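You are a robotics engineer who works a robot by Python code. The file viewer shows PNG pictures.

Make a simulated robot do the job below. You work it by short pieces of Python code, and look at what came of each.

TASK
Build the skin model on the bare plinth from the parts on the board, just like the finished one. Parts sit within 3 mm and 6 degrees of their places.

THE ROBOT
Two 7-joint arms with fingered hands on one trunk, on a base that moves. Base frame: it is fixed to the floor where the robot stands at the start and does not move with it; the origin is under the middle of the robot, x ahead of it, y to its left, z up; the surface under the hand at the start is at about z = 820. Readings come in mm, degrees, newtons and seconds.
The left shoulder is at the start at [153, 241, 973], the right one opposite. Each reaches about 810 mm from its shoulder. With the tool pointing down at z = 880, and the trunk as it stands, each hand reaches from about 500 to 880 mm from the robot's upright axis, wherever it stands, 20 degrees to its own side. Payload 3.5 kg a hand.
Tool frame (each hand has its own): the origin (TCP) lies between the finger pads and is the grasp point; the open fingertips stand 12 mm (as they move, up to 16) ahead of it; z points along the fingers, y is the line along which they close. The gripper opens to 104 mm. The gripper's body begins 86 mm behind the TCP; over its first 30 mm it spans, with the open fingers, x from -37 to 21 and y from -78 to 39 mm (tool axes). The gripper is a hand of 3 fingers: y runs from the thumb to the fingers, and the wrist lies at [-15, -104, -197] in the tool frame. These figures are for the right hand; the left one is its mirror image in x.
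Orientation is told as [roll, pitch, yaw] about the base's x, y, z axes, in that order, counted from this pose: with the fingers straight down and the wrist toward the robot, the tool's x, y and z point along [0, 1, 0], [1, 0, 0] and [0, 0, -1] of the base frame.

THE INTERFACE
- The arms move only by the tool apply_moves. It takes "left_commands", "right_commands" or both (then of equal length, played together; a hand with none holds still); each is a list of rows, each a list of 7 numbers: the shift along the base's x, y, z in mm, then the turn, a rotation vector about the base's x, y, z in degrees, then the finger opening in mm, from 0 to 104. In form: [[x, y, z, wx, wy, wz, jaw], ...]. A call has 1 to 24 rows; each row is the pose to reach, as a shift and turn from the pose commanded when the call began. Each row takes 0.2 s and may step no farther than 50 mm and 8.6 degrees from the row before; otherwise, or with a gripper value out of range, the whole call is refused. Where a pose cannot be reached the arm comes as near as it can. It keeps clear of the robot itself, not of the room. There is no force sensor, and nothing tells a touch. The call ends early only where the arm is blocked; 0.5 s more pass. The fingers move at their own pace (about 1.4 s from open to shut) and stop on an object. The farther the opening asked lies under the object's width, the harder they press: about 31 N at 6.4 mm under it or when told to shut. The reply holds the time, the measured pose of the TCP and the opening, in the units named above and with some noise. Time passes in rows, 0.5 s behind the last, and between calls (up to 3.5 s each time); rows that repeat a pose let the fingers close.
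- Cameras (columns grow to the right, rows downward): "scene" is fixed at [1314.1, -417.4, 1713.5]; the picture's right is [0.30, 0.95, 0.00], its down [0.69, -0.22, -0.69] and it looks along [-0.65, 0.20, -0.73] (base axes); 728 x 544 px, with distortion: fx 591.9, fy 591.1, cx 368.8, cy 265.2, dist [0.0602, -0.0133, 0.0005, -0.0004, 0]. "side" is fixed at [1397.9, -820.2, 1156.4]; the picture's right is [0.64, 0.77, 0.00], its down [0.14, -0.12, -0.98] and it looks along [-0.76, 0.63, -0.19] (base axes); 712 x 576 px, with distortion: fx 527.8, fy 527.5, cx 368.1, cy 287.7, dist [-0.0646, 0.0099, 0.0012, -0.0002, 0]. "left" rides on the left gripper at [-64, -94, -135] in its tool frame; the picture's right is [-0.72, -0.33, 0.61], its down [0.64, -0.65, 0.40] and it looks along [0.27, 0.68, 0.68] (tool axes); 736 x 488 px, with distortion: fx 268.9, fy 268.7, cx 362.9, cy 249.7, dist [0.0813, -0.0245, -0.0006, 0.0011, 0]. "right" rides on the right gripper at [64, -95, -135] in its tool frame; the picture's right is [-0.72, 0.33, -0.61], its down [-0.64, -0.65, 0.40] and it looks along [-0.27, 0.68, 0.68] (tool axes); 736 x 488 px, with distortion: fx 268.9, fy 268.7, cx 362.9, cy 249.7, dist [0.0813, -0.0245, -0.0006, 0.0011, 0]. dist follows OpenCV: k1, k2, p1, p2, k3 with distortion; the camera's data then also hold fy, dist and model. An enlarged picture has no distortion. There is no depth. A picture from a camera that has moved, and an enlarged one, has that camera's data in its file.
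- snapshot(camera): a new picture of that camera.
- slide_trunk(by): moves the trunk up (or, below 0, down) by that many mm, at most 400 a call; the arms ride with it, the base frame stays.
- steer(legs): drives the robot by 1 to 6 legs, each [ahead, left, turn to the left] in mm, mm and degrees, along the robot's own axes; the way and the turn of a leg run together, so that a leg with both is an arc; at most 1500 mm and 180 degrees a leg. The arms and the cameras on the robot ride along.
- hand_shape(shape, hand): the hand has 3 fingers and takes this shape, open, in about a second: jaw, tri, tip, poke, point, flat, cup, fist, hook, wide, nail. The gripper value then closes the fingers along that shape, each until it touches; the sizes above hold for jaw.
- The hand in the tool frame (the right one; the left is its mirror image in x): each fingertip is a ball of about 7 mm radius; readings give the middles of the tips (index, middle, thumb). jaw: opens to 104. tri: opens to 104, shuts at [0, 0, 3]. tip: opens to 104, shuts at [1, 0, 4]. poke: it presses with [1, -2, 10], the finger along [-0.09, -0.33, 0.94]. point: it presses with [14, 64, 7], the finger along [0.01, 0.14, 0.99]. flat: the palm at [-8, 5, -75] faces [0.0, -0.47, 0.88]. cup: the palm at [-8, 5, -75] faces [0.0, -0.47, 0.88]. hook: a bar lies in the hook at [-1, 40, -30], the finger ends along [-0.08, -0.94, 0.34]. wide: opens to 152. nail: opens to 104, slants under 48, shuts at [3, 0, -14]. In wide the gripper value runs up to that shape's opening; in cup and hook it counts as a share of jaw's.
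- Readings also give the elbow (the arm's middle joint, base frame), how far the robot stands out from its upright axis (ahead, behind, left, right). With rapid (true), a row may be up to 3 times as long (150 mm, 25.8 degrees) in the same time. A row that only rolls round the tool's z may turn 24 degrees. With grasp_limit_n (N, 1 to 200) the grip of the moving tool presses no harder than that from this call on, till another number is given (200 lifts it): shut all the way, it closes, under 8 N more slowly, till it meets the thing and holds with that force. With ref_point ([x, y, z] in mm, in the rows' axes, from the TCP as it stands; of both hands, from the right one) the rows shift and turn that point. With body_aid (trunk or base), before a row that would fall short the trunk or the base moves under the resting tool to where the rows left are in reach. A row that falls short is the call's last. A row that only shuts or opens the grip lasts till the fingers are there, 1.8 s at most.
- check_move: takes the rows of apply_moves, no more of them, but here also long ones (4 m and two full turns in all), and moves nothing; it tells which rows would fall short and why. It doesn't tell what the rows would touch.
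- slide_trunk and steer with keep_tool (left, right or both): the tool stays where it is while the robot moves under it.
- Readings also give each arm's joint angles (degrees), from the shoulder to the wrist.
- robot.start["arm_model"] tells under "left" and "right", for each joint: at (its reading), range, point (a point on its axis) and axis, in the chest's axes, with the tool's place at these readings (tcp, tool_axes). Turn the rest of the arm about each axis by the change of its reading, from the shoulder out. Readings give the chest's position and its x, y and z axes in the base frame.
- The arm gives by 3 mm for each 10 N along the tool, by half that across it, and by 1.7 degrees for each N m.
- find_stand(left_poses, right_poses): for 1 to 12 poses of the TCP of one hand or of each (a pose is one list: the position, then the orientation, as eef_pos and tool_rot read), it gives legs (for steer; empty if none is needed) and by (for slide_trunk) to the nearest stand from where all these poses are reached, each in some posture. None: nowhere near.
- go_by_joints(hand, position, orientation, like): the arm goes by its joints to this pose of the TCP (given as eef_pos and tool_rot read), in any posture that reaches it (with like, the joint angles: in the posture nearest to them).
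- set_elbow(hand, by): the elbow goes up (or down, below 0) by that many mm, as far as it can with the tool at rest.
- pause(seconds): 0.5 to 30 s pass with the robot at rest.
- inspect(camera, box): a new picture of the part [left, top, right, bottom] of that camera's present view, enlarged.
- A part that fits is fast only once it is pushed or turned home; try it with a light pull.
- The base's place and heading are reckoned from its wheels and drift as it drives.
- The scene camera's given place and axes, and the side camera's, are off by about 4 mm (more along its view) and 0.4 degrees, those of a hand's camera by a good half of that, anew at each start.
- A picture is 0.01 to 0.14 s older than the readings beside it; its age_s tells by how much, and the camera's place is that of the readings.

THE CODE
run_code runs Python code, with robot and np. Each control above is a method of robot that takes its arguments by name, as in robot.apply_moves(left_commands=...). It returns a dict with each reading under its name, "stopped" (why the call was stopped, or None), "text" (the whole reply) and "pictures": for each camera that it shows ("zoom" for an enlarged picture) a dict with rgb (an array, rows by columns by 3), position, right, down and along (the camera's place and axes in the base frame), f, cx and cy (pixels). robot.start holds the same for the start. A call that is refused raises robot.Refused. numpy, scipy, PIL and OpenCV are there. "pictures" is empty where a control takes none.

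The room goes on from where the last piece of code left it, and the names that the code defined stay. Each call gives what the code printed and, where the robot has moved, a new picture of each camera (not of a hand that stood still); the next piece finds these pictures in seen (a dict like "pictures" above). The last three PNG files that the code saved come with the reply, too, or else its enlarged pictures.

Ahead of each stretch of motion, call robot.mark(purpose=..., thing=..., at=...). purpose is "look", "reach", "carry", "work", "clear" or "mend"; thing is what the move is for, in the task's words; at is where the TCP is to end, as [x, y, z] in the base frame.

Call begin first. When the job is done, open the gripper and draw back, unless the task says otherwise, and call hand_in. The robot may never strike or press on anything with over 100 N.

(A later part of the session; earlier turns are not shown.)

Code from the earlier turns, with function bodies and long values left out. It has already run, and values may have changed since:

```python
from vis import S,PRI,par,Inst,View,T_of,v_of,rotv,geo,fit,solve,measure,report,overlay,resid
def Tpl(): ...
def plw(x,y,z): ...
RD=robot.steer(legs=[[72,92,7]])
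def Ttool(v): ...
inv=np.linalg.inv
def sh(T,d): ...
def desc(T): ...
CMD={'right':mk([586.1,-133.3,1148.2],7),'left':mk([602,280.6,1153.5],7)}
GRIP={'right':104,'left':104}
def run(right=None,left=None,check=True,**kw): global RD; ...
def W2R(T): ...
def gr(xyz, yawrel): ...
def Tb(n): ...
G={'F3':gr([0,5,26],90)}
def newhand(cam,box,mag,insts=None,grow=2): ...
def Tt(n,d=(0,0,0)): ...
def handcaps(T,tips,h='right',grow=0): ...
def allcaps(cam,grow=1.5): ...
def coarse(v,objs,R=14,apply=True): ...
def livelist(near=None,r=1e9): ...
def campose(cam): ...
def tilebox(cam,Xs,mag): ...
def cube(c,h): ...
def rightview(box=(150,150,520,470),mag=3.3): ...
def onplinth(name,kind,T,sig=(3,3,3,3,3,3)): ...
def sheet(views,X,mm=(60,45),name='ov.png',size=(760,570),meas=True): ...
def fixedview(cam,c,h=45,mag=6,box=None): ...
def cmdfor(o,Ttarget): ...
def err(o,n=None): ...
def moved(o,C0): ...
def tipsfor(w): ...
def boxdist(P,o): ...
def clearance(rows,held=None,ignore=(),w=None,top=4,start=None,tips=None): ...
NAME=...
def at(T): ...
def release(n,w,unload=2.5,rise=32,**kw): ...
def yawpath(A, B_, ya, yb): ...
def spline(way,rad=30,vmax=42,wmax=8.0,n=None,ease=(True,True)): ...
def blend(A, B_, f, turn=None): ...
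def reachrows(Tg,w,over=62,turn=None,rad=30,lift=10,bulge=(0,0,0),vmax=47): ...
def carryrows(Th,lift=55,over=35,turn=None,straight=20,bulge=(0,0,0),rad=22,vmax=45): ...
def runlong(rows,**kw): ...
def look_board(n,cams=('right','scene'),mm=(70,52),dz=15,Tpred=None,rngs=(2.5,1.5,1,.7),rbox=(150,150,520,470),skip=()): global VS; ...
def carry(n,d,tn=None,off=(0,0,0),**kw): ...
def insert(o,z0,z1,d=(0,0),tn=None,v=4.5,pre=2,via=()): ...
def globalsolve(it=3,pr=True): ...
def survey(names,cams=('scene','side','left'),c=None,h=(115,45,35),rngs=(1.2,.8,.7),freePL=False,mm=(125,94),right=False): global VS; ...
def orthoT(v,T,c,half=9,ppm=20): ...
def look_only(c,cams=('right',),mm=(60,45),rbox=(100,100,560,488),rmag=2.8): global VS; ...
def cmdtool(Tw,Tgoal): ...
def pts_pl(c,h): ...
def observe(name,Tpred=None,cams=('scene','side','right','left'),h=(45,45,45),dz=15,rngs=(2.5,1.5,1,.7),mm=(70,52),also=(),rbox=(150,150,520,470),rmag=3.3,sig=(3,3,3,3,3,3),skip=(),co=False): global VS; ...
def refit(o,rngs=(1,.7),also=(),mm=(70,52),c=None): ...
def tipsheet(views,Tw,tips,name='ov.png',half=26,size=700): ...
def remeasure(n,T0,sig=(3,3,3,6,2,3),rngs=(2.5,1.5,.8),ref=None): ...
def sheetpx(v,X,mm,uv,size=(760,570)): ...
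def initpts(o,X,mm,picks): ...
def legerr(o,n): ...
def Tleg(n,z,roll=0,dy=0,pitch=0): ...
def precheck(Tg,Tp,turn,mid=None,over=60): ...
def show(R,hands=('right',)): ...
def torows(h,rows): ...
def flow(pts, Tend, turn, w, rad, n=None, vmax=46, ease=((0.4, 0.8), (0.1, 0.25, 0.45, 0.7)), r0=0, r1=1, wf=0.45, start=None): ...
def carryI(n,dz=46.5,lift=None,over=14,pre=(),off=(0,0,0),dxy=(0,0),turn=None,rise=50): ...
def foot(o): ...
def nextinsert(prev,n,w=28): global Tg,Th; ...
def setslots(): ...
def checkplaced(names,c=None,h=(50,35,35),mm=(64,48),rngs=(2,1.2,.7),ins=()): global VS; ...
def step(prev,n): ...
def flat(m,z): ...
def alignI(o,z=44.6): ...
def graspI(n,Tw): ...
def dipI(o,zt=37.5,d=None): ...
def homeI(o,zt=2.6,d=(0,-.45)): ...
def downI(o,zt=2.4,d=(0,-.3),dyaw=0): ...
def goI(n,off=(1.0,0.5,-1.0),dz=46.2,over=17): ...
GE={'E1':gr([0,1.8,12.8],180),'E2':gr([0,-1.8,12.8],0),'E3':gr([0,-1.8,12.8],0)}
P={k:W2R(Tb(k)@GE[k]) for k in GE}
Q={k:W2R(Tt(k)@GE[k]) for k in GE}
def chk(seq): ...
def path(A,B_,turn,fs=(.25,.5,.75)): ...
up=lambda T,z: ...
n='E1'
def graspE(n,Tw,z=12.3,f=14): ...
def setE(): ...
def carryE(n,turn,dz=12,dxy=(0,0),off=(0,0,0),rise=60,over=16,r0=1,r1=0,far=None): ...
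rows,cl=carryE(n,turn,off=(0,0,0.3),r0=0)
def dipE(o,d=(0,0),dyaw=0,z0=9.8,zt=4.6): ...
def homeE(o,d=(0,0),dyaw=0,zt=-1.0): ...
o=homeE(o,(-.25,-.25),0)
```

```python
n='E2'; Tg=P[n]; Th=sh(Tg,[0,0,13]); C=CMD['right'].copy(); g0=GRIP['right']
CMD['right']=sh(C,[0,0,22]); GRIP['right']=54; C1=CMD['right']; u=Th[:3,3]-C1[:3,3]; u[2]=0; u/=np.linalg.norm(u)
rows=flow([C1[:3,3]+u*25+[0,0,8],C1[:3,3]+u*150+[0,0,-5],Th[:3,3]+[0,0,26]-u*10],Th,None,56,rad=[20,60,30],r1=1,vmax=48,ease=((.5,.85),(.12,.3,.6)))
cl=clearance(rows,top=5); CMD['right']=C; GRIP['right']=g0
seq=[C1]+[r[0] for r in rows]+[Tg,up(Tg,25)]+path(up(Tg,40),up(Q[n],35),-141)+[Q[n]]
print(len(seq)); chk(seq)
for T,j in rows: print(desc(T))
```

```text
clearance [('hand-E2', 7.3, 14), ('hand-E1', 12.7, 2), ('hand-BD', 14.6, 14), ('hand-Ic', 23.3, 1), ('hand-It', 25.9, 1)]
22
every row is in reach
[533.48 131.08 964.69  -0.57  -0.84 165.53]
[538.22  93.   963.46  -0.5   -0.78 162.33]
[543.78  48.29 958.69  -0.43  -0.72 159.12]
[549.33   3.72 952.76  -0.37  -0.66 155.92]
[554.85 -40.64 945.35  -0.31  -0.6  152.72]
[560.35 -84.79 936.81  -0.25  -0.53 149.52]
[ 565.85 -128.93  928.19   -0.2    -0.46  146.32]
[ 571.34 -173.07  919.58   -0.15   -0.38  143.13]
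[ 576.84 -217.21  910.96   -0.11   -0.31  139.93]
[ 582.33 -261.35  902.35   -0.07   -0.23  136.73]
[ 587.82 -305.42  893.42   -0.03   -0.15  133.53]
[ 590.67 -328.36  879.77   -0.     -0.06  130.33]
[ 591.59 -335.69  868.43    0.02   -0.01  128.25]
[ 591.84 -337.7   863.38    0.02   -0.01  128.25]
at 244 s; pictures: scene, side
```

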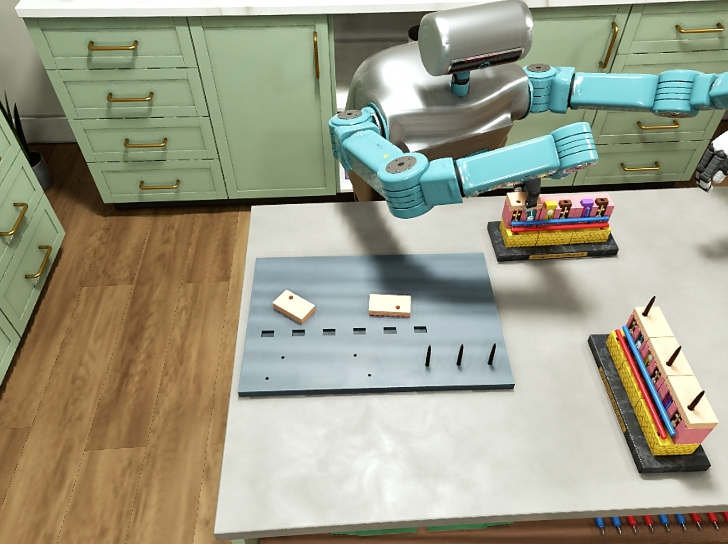

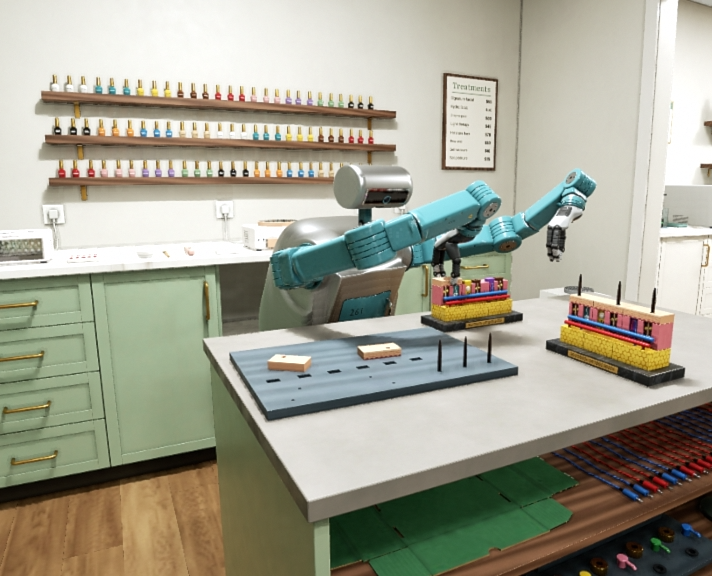

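```python
release('E1',54,unload=0,rise=22)
robot.mark(purpose='reach',thing=NAME[n],at=at(Tg))
run(rows); print(RD['right_elbow'])
checkplaced(['E1'],c=plw(-74,10,80))
Tw=look_only(Tb(n)[:3,3]+[0,0,10],('right','scene')); print('tool in part',desc(inv(Tb(n))@Tw))
```

```text
cmd [530.77 152.83 959.13  -0.62  -0.87 167.61] rows 3
right t 246.1 pos [533.2 153.6 960.1] rot [ -0.6  -0.8 167.7] w 53.7 q [ 130.    7.  -76.   70.  141. -108.  -80.] chest z 966.3
cmd [ 591.84 -337.7   863.38    0.02   -0.01  128.25] rows 14
right t 249.4 pos [ 591.2 -337.   862.6] rot [  0.   -0.1 128.2] w 55.0 q [ 160.   69. -137.   68.  137. -115. -120.] chest z 963.3
[390.7, -386.0, 1031.9]
sc437 F1:42/0.12 F2:16/0.19 F3:5/0.06 D1:38/0.10 D2:29/0.05 D3:10/0.07 E1:55/0.06 Ip:8/0.16 Iy:19/0.14 Ib:29/0.12 Vb:38/0.07 Vr:37/0.03 PL:10/0.76
si438 F1:46/0.36 F2:16/0.48 F3:20/0.36 D1:42/0.19 D2:24/0.16 D3:23/0.13 E1:51/0.18 Ip:24/0.17 Ia:24/0.35 Iy:21/0.19 Ib:21/0.23 Vb:51/0.31 Vr:49/0.09 PL:20/0.36 BD:7/0.26
l439 F1:15/0.10 F2:6/0.17 D1:22/0.11 D2:26/0.05 D3:8/0.01 E1:52/0.09 Ip:15/0.14 Iy:19/0.22 Ib:29/0.13 Vr:1/0.19 PL:23/0.02 BD:22/0.04
E1 [-0.1  -0.17  0.22  0.06  0.05 -0.28]
coarse (array([2., 4.]), np.float64(3.01706000300332))
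r440 E2:38/0.04 BD:28/0.03
sc441 E2:40/0.11 BD:9/0.01
noise [-0.56 -0.54  0.45 -0.15  0.01 -0.03] tool-cmd [-1.92  1.49 -0.78  0.1  -0.1   0.01]
tool in part [  0.59  -4.17  25.02   0.1   -0.1  -89.99]
at 249 s; pictures: scene, right, side, ov1.png, ov.png
```

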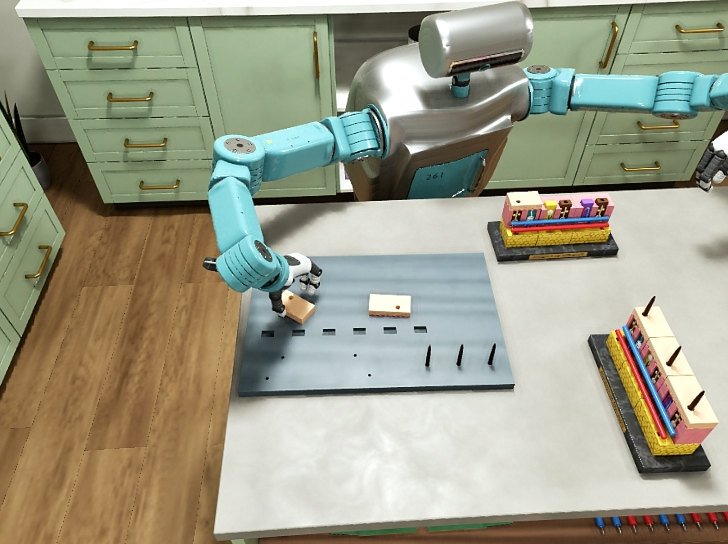

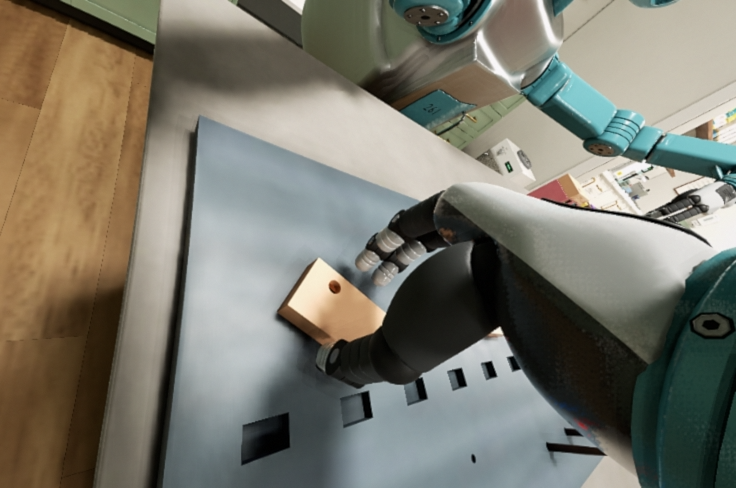

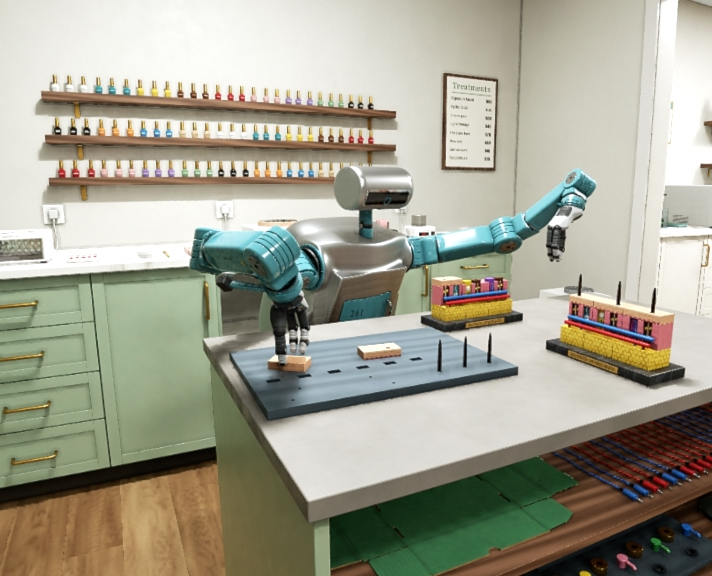

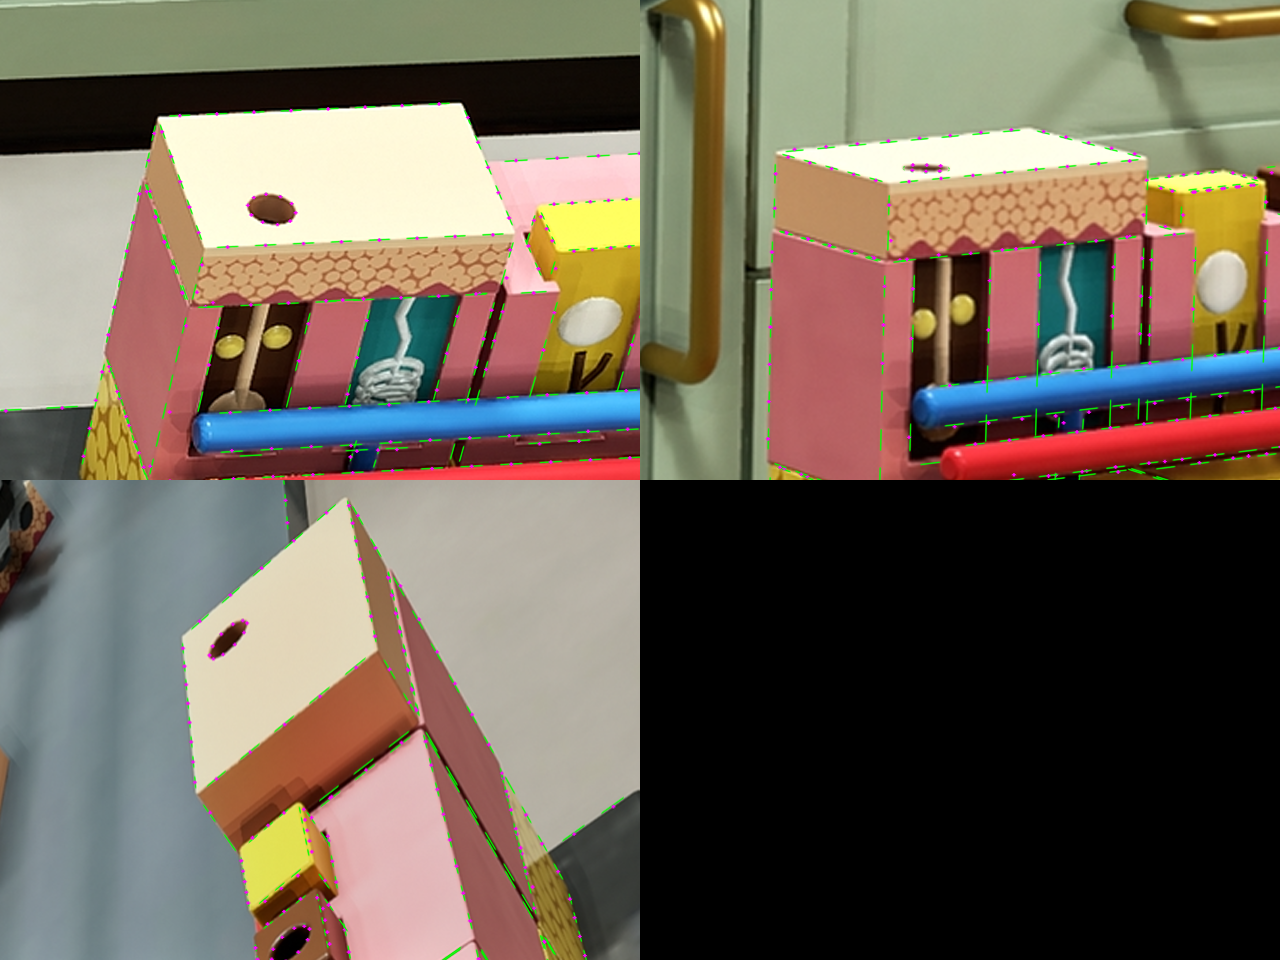

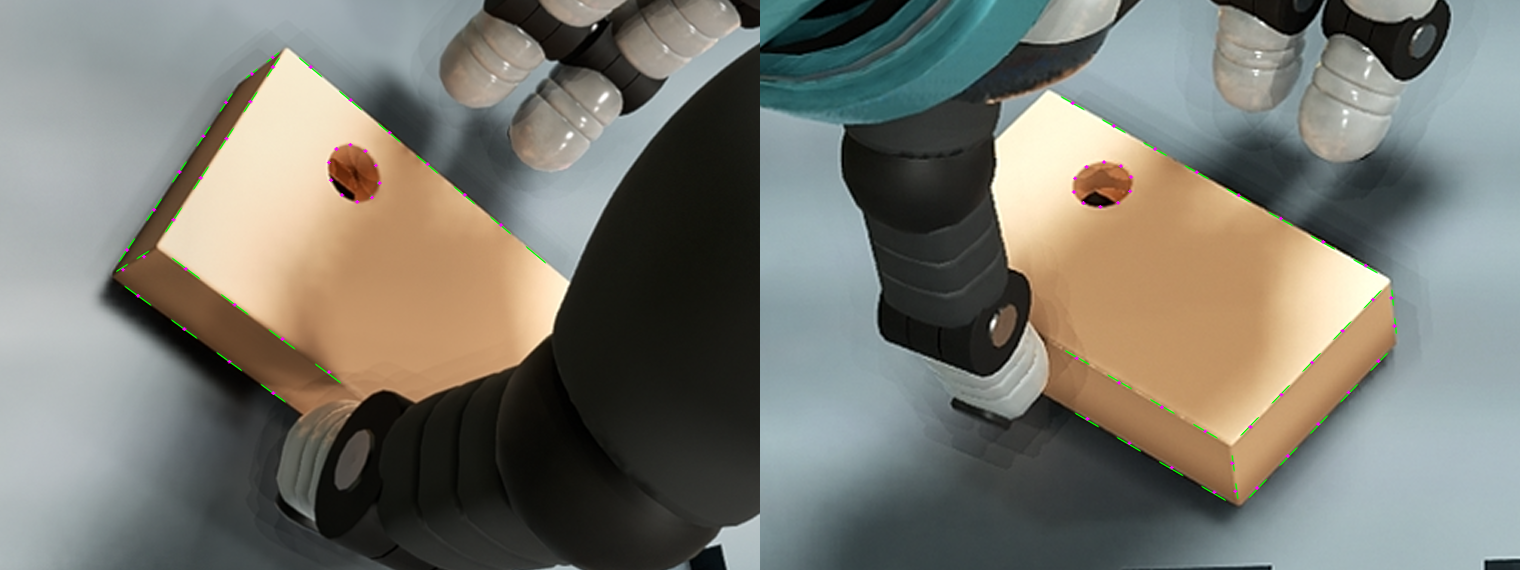

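```python
GE['E2']=gr([0,-2.4,12.8],0); GE['E3']=gr([0,-2.4,12.8],0)
Tgo=cmdtool(Tw,Tb(n)@gr([0,-2.8,12.3],0)); A=up(Tgo,50)
seq=[Tgo,blend(Tgo,up(Tgo,8),1),up(Tgo,22)@T_of([0,0,0,0,0,6])]+path(up(Tgo,45)@T_of([0,0,0,0,0,14]),up(Q[n],30),-127)+[Q[n]]
print([desc(T) for T in seq[:4]])
t=robot.check_move(right_commands=torows('right',[(T,56) for T in seq]))['text']; print(t.split('\n')[0])
if 'every row' in t: graspE(n,Tw)
```

```text
[array([ 593.14, -338.4 ,  850.67,   -0.09,    0.09,  128.24]), array([ 593.14, -338.4 ,  858.67,   -0.09,    0.09,  128.24]), array([ 593.14, -338.4 ,  872.67,   -0.1 ,    0.08,  122.24]), array([ 582.37, -199.3 ,  913.7 ,   -0.08,    0.05,   82.47])]
every row is in reach
cmd [ 592.94 -338.44  850.67   -0.09    0.09  128.24] rows 4
right t 251.6 pos [ 592.9 -338.9  849.1] rot [  0.    0.  128.2] w 35.1 q [ 158.   70. -135.   69.  135. -114. -120.] chest z 960.9
[[6.3, 22.9, 4.1], [-11.6, 22.5, 4.3], [0.6, -27.0, 2.8]]
r443 E2:35/0.05 BD:18/0.02
sc444 E2:36/0.09 BD:7/0.03
si445 E2:34/0.13 BD:34/0.11
E2 moved [-0.05  1.38  0.43  0.16 -0.34 -0.36]
tool-cmd [-1.38  0.63 -0.31  0.18 -0.21  0.02] tool in part [  0.44  -3.23  12.35  -0.27  -0.27 -89.62]
at 252 s; pictures: scene, right, side, ov.png
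```

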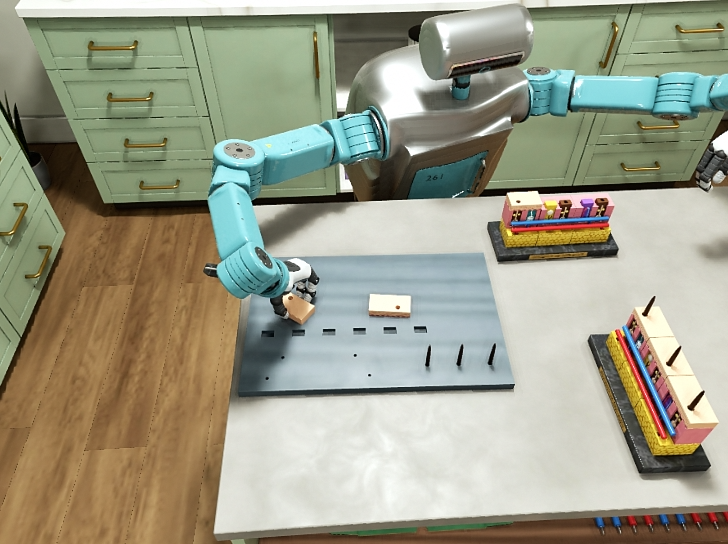

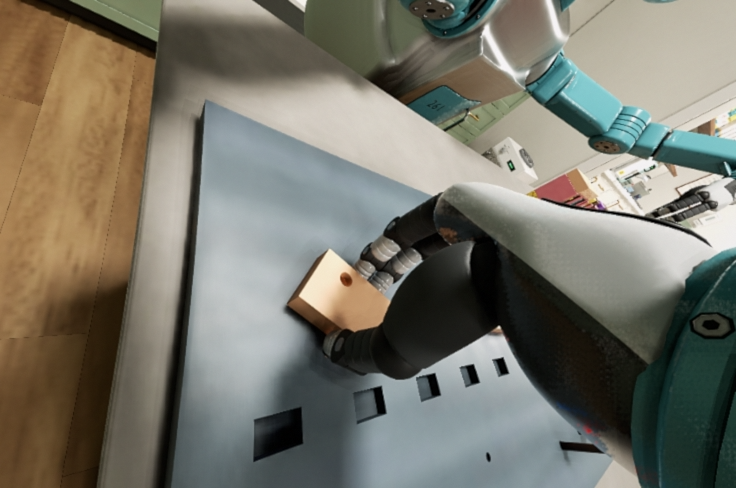

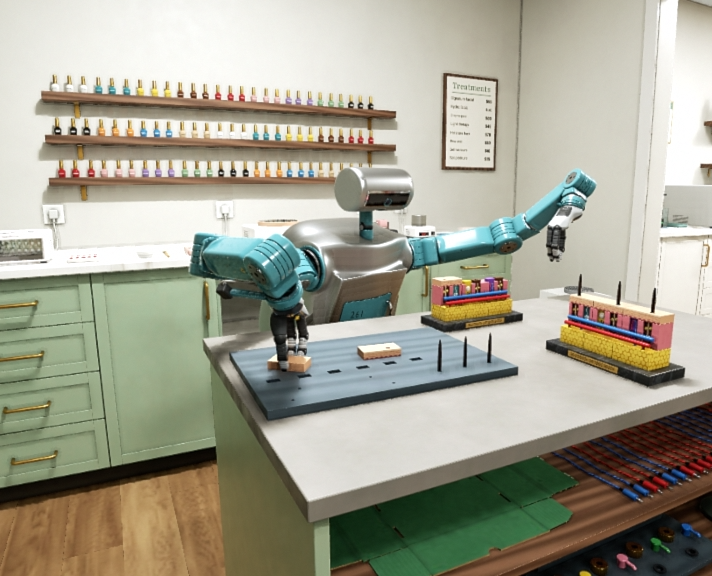

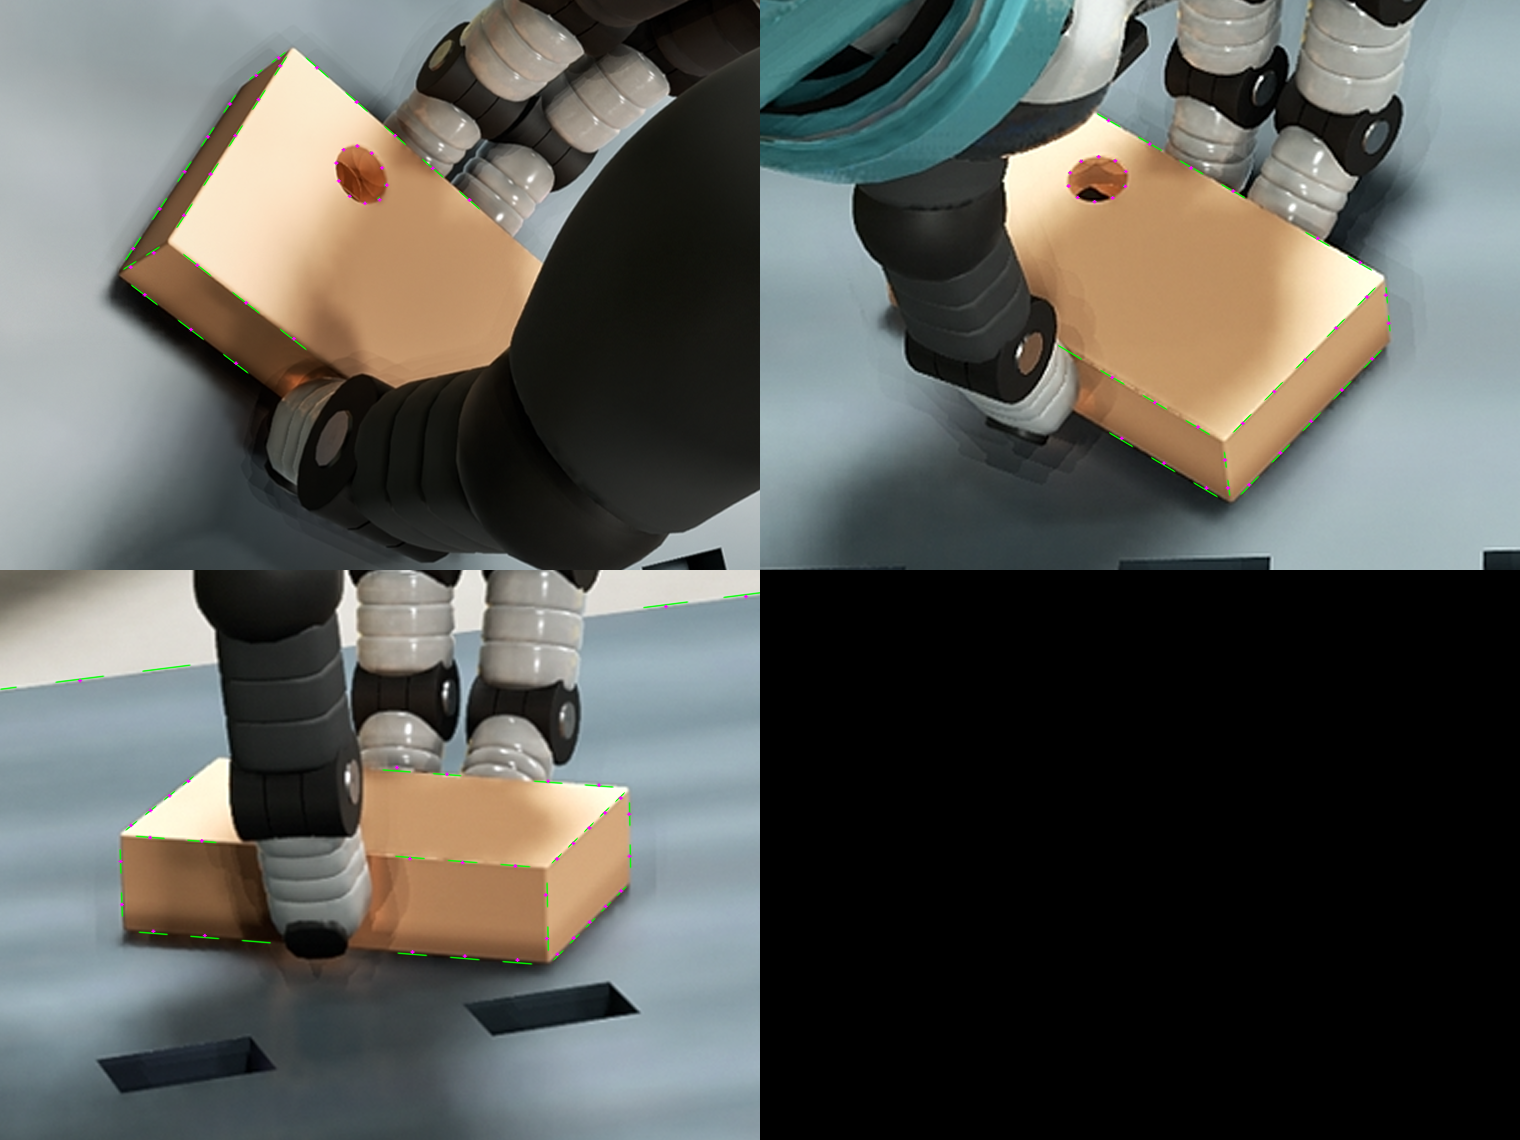

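```python
Tq=W2R(Tt(n)@G[n]); turn=desc(Tq)[5]-desc(CMD['right'])[5]; print(turn)
rows,cl=carryE(n,turn,dxy=(1.8,0),off=(1,0,-1),rise=45,over=22,r0=0,r1=3); print(len(rows))
for T,j in rows[-7:]: print(desc(T))
t=robot.check_move(right_commands=torows('right',rows))['text']; print(t.split('\n')[0])
if 'every row' in t and cl[0][1][0]>2.5:
    run(rows)
    o=observe(n,Tpred=Tt(n,(1.8,0,12)),dz=0,h=(50,40,35),rngs=(3,2,1.2,.7),mm=(64,48))
```

```text
-140.6765634477146
clearance [('part-E1', 3.3, 21), ('hand-BD', 5.5, 1), ('part-Iy', 6.0, 21), ('part-Ib', 6.3, 21), ('hand-Iy', 9.0, 21), ('hand-Ib', 9.5, 21)]
21
[560.57  93.58 973.19  -0.26  -0.22   9.11]
[558.02 127.71 972.92  -0.27  -0.24   0.98]
[555.46 161.85 972.65  -0.28  -0.26  -7.15]
[552.9  195.99 972.38  -0.29  -0.28 -12.44]
[551.36 216.55 966.39  -0.29  -0.28 -12.44]
[551.06 220.57 955.31  -0.29  -0.28 -12.44]
[551.05 220.69 950.18  -0.29  -0.28 -12.44]
every row is in reach
cmd [551.05 220.69 950.18  -0.29  -0.28 -12.44] rows 21
right t 256.1 pos [551.5 220.8 949.8] rot [ -0.1  -0.5 -12.4] w 33.6 q [ 155.   -4.  -91.   92.   97. -100.  111.] chest z 961.3
sc447 F1:27/0.10 F2:8/0.49 F3:16/0.19 D1:41/0.10 D2:19/0.08 D3:33/0.06 E1:55/0.09 E2:18/0.04 Ip:19/0.07 Ia:29/0.08 Iy:4/0.24 Vb:52/0.06 Vr:50/0.03 PL:2/0.01
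si448 F1:45/0.31 F2:16/0.41 F3:30/0.25 D1:45/0.15 D2:24/0.06 D3:27/0.09 E1:51/0.13 E2:18/0.14 Ip:24/0.13 Ia:24/0.36 Iy:21/0.10 Ib:16/0.17 Vb:51/0.23 Vr:52/0.14 PL:16/0.17
r449 F1:20/0.13 F2:12/0.07 F3:14/0.07 D1:17/0.15 D2:12/0.08 D3:33/0.08 E1:11/0.13 E2:36/0.08 Ip:20/0.10 Ia:34/0.10 PL:20/0.10 BD:8/0.05
l450 F1:15/0.06 F2:10/0.14 F3:6/0.24 D1:10/0.08 D2:17/0.17 D3:25/0.04 E1:17/0.04 E2:43/0.04 Ip:19/0.22 Ia:30/0.09 Ib:2/0.10 Vr:1/0.19 PL:28/0.09 BD:20/0.09
E2 err [ 0.34  0.13 13.   -0.03 -0.26  0.65] sd [0.04 0.04 0.03 0.1  0.06 0.06]
tool-cmd [ 0.7  -0.11 -0.26  0.   -0.26 -0.03] tool in part [  1.74  -3.12  12.09  -0.52  -0.5  -90.3 ]
at 256 s; pictures: scene, right, side, ov.png
```

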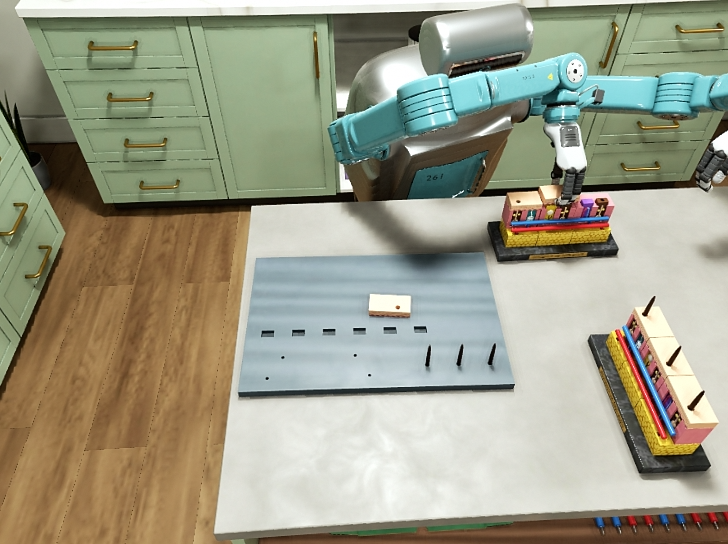

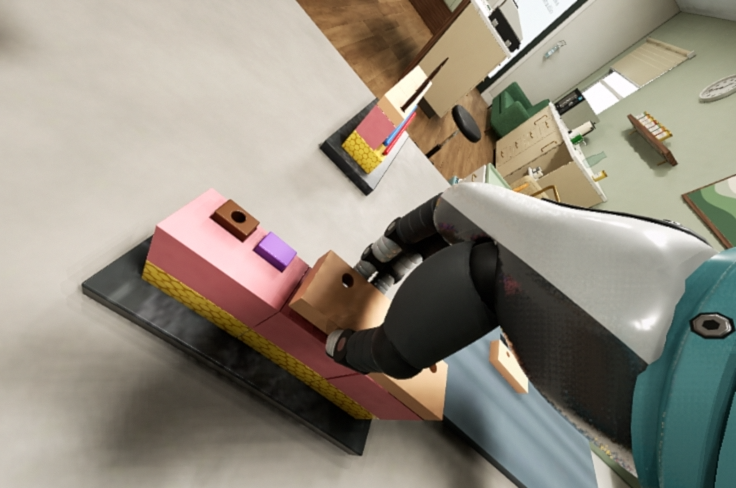

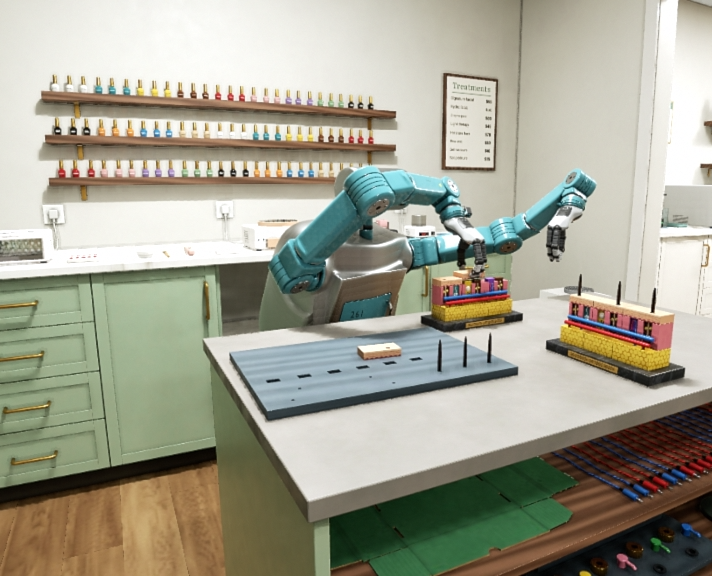

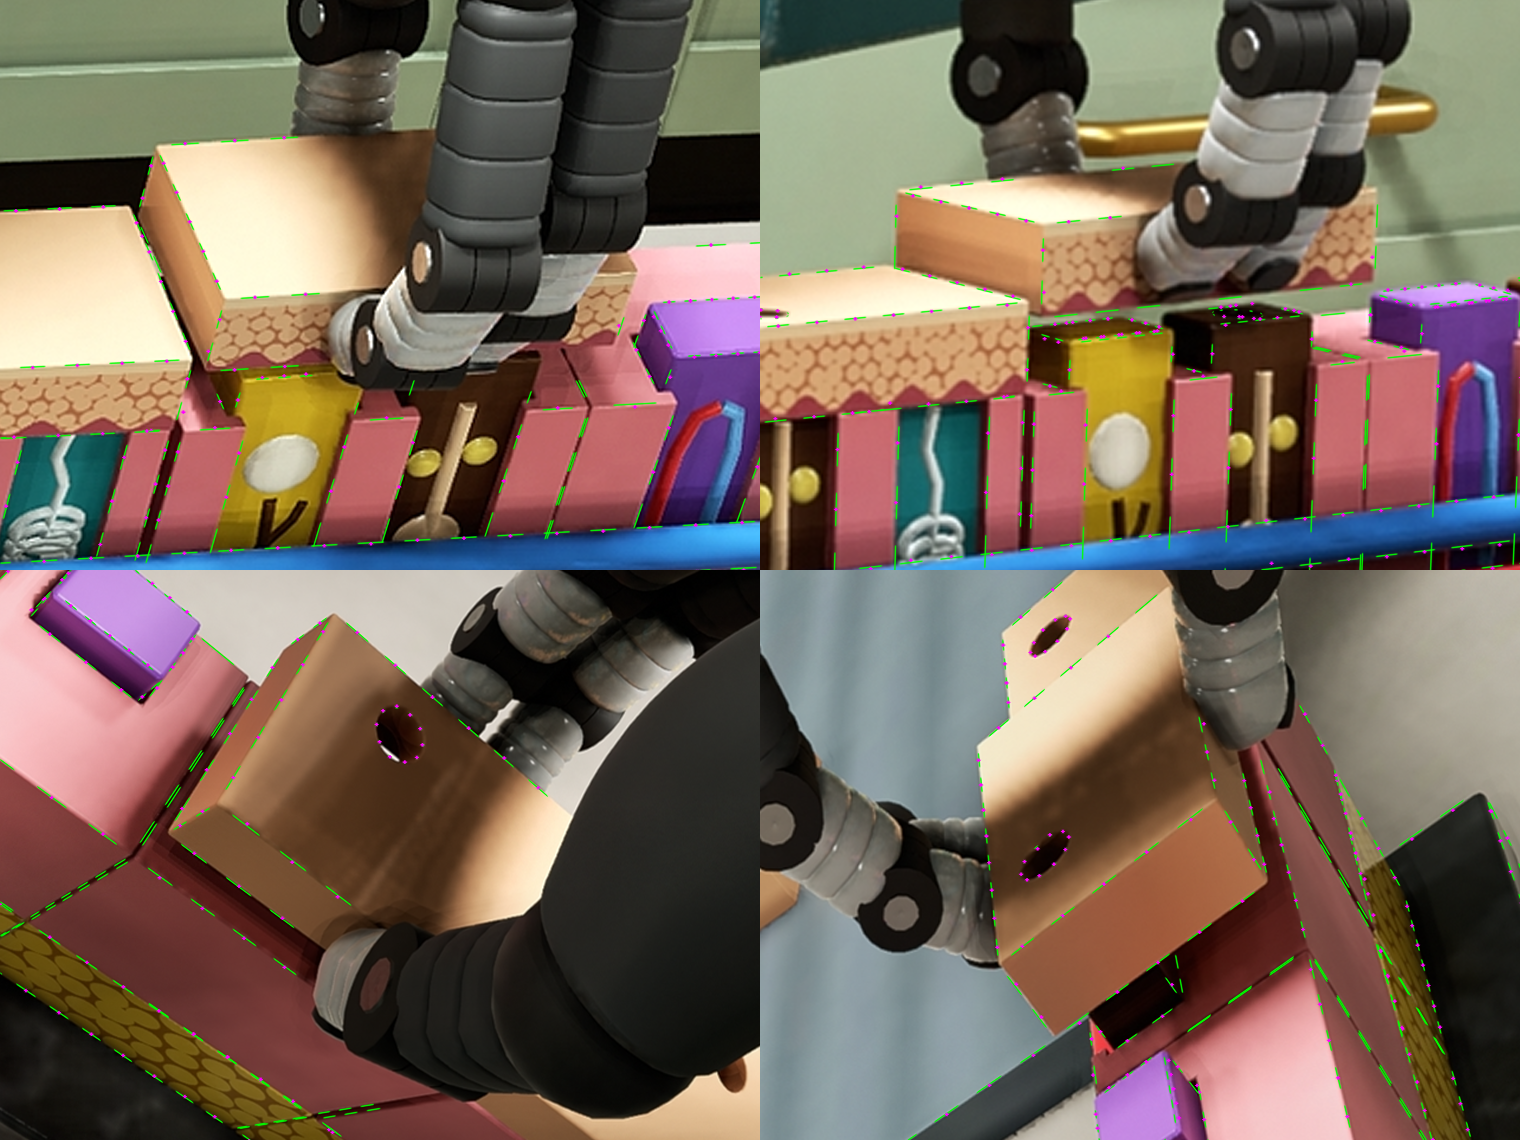

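```python
o=dipE(o,(-0.25,0.15),0.75,z0=10,zt=4.4)
```

```text
cmd [550.92 220.17 941.57  -0.54  -0.25 -12.34] rows 4
right t 257.3 pos [552.8 219.  940.4] rot [ -0.8  -0.3 -12.5] w 33.6 q [ 154.   -4.  -92.   93.   96. -100.  112.] chest z 961.3
sc452 F1:32/0.10 F2:10/0.40 F3:24/0.18 D1:41/0.11 D2:14/0.08 D3:33/0.05 E1:55/0.09 E2:16/0.05 Ip:17/0.08 Ia:29/0.08 Vb:52/0.07 Vr:50/0.03 PL:3/0.00
si453 F1:46/0.35 F2:16/0.42 F3:30/0.28 D1:44/0.14 D2:14/0.13 D3:26/0.16 E1:51/0.11 E2:17/0.08 Ip:21/0.11 Ia:24/0.31 Vb:51/0.23 Vr:52/0.11 PL:23/0.26
r454 F1:19/0.10 F2:15/0.09 F3:14/0.09 D1:18/0.15 D2:11/0.05 D3:33/0.09 E1:14/0.09 E2:35/0.05 Ip:20/0.11 Ia:33/0.11 PL:20/0.08 BD:7/0.07
l455 F1:15/0.09 F2:7/0.12 F3:7/0.25 D1:8/0.12 D2:12/0.05 D3:26/0.04 E1:20/0.04 E2:40/0.05 Ip:19/0.23 Ia:30/0.09 PL:31/0.06 BD:11/0.07
E2 err [ 0.2  -0.71  3.48  0.03  0.14  0.1 ] sd [0.04 0.04 0.03 0.11 0.06 0.06]
   D2 err [ 0.61  1.59  1.78  2.24 -0.96  0.7 ]
tool-cmd [ 1.55 -0.07 -1.19 -0.16 -0.28 -0.1 ] tool in part [  1.52  -3.06  12.09  -0.54  -0.55 -89.73]
at 257 s; pictures: scene, right, side, ov.png
```

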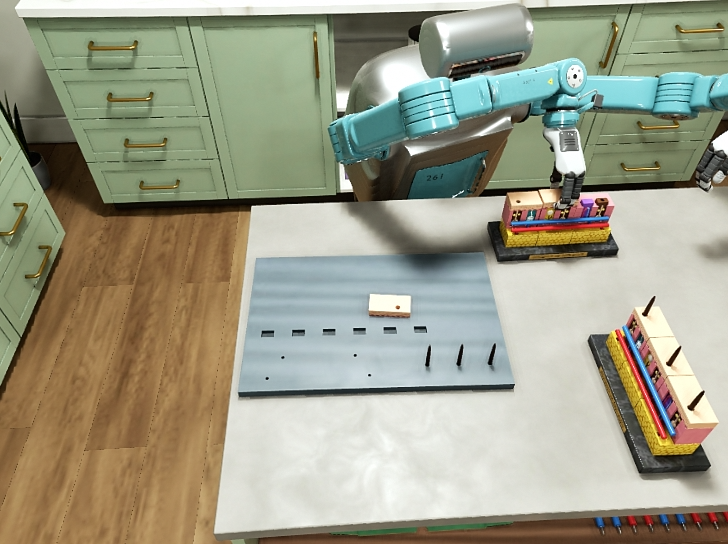

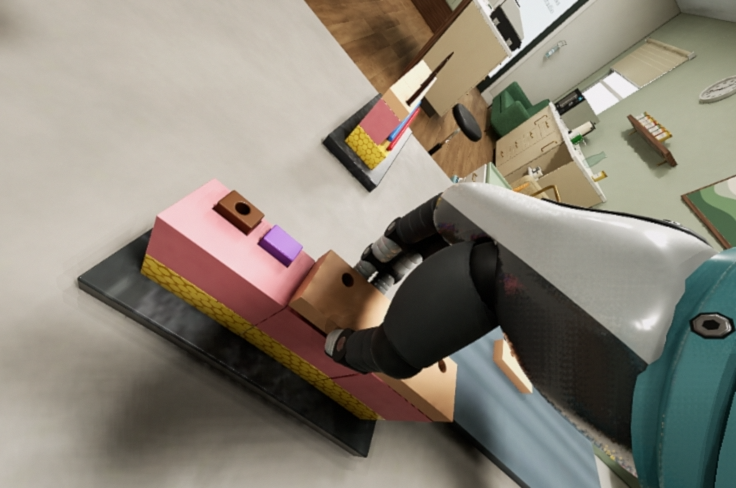

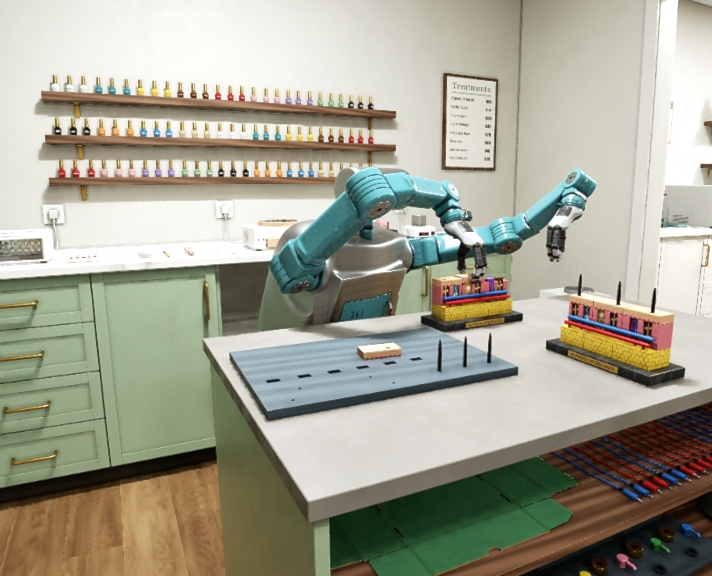

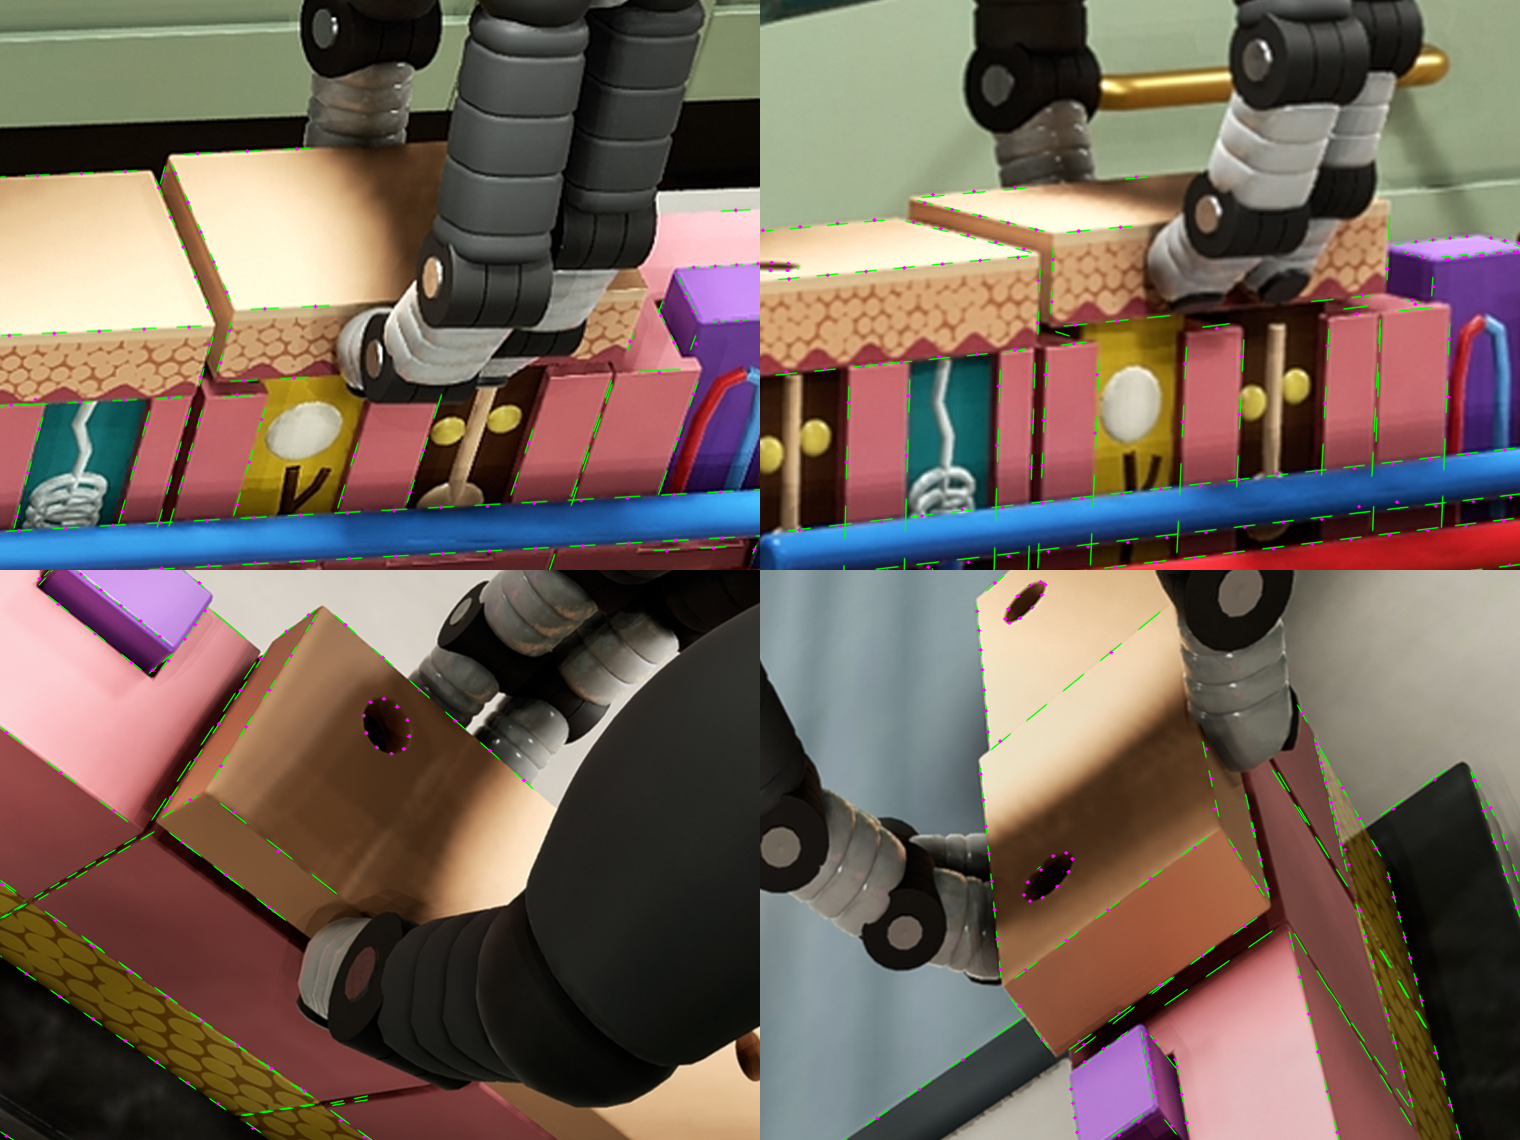

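```python
onplinth('D2','D2',Tpl()@T_of([-7.65,10.0,34.15,0,0,.6]),(1,1,.05,.05,.05,1))
onplinth('D1','D1',Tpl()@T_of([-74.9,10.3,34.2,0,0,-.35]),(1,1,.05,.05,.05,1))
def homeE(o,d=(0,0),dyaw=0,zt=-1.0):
    n=o.name; C0=CMD['right'].copy(); Tz=cmdfor(o,Tt(n,(d[0],d[1],zt))@T_of([0,0,0,0,0,dyaw])); Ta=Tz.copy(); Ta[2,3]=C0[2,3]*.6+Tz[2,3]*.4; Tb_=Tz.copy(); Tb_[2,3]=C0[2,3]*.2+Tz[2,3]*.8
    run([(Ta,0),(Tb_,0),(Tz,0)])
    return observe(n,Tpred=Tt(n),dz=0,h=(50,40,35),rngs=(2,1.2,.7),mm=(64,48))
o=homeE(o,(-.3,-.35),0.3)
```

```text
cmd [550.44 219.73 937.1   -0.4   -0.28 -12.14] rows 3
right t 258.4 pos [551.4 220.1 937.2] rot [ -0.8  -0.3 -12.5] w 33.6 q [ 154.   -4.  -92.   94.   96. -100.  113.] chest z 961.3
sc459 F1:33/0.09 F2:16/0.36 F3:24/0.18 D1:41/0.12 D2:13/0.04 D3:32/0.07 E1:55/0.09 E2:15/0.06 Ip:17/0.09 Ia:29/0.08 Vb:52/0.07 Vr:50/0.04 PL:3/0.02
si460 F1:46/0.35 F2:16/0.41 F3:30/0.27 D1:44/0.14 D2:21/0.11 D3:26/0.11 E1:51/0.10 E2:17/0.17 Ip:22/0.09 Ia:24/0.39 Vb:51/0.28 Vr:52/0.12 PL:25/0.26 BD:1/0.88
r461 F1:18/0.07 F2:14/0.06 F3:15/0.11 D1:18/0.08 D2:8/0.15 D3:36/0.08 E1:14/0.19 E2:36/0.09 Ip:20/0.09 Ia:33/0.11 PL:20/0.04 BD:7/0.03
l462 F1:14/0.06 F2:11/0.03 F3:8/0.25 D1:7/0.08 D2:8/0.49 D3:29/0.03 E1:25/0.08 E2:38/0.06 Ip:19/0.23 Ia:30/0.10 PL:33/0.10 BD:10/0.12
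E2 err [0.2  0.49 0.13 0.07 0.03 0.03] sd [0.04 0.04 0.03 0.11 0.06 0.06]
tool-cmd [ 0.87  0.56 -0.42 -0.31 -0.22 -0.33] tool in part [  1.48  -3.07  11.73  -0.67  -0.56 -89.69]
at 258 s; pictures: scene, right, side, ov.png
```

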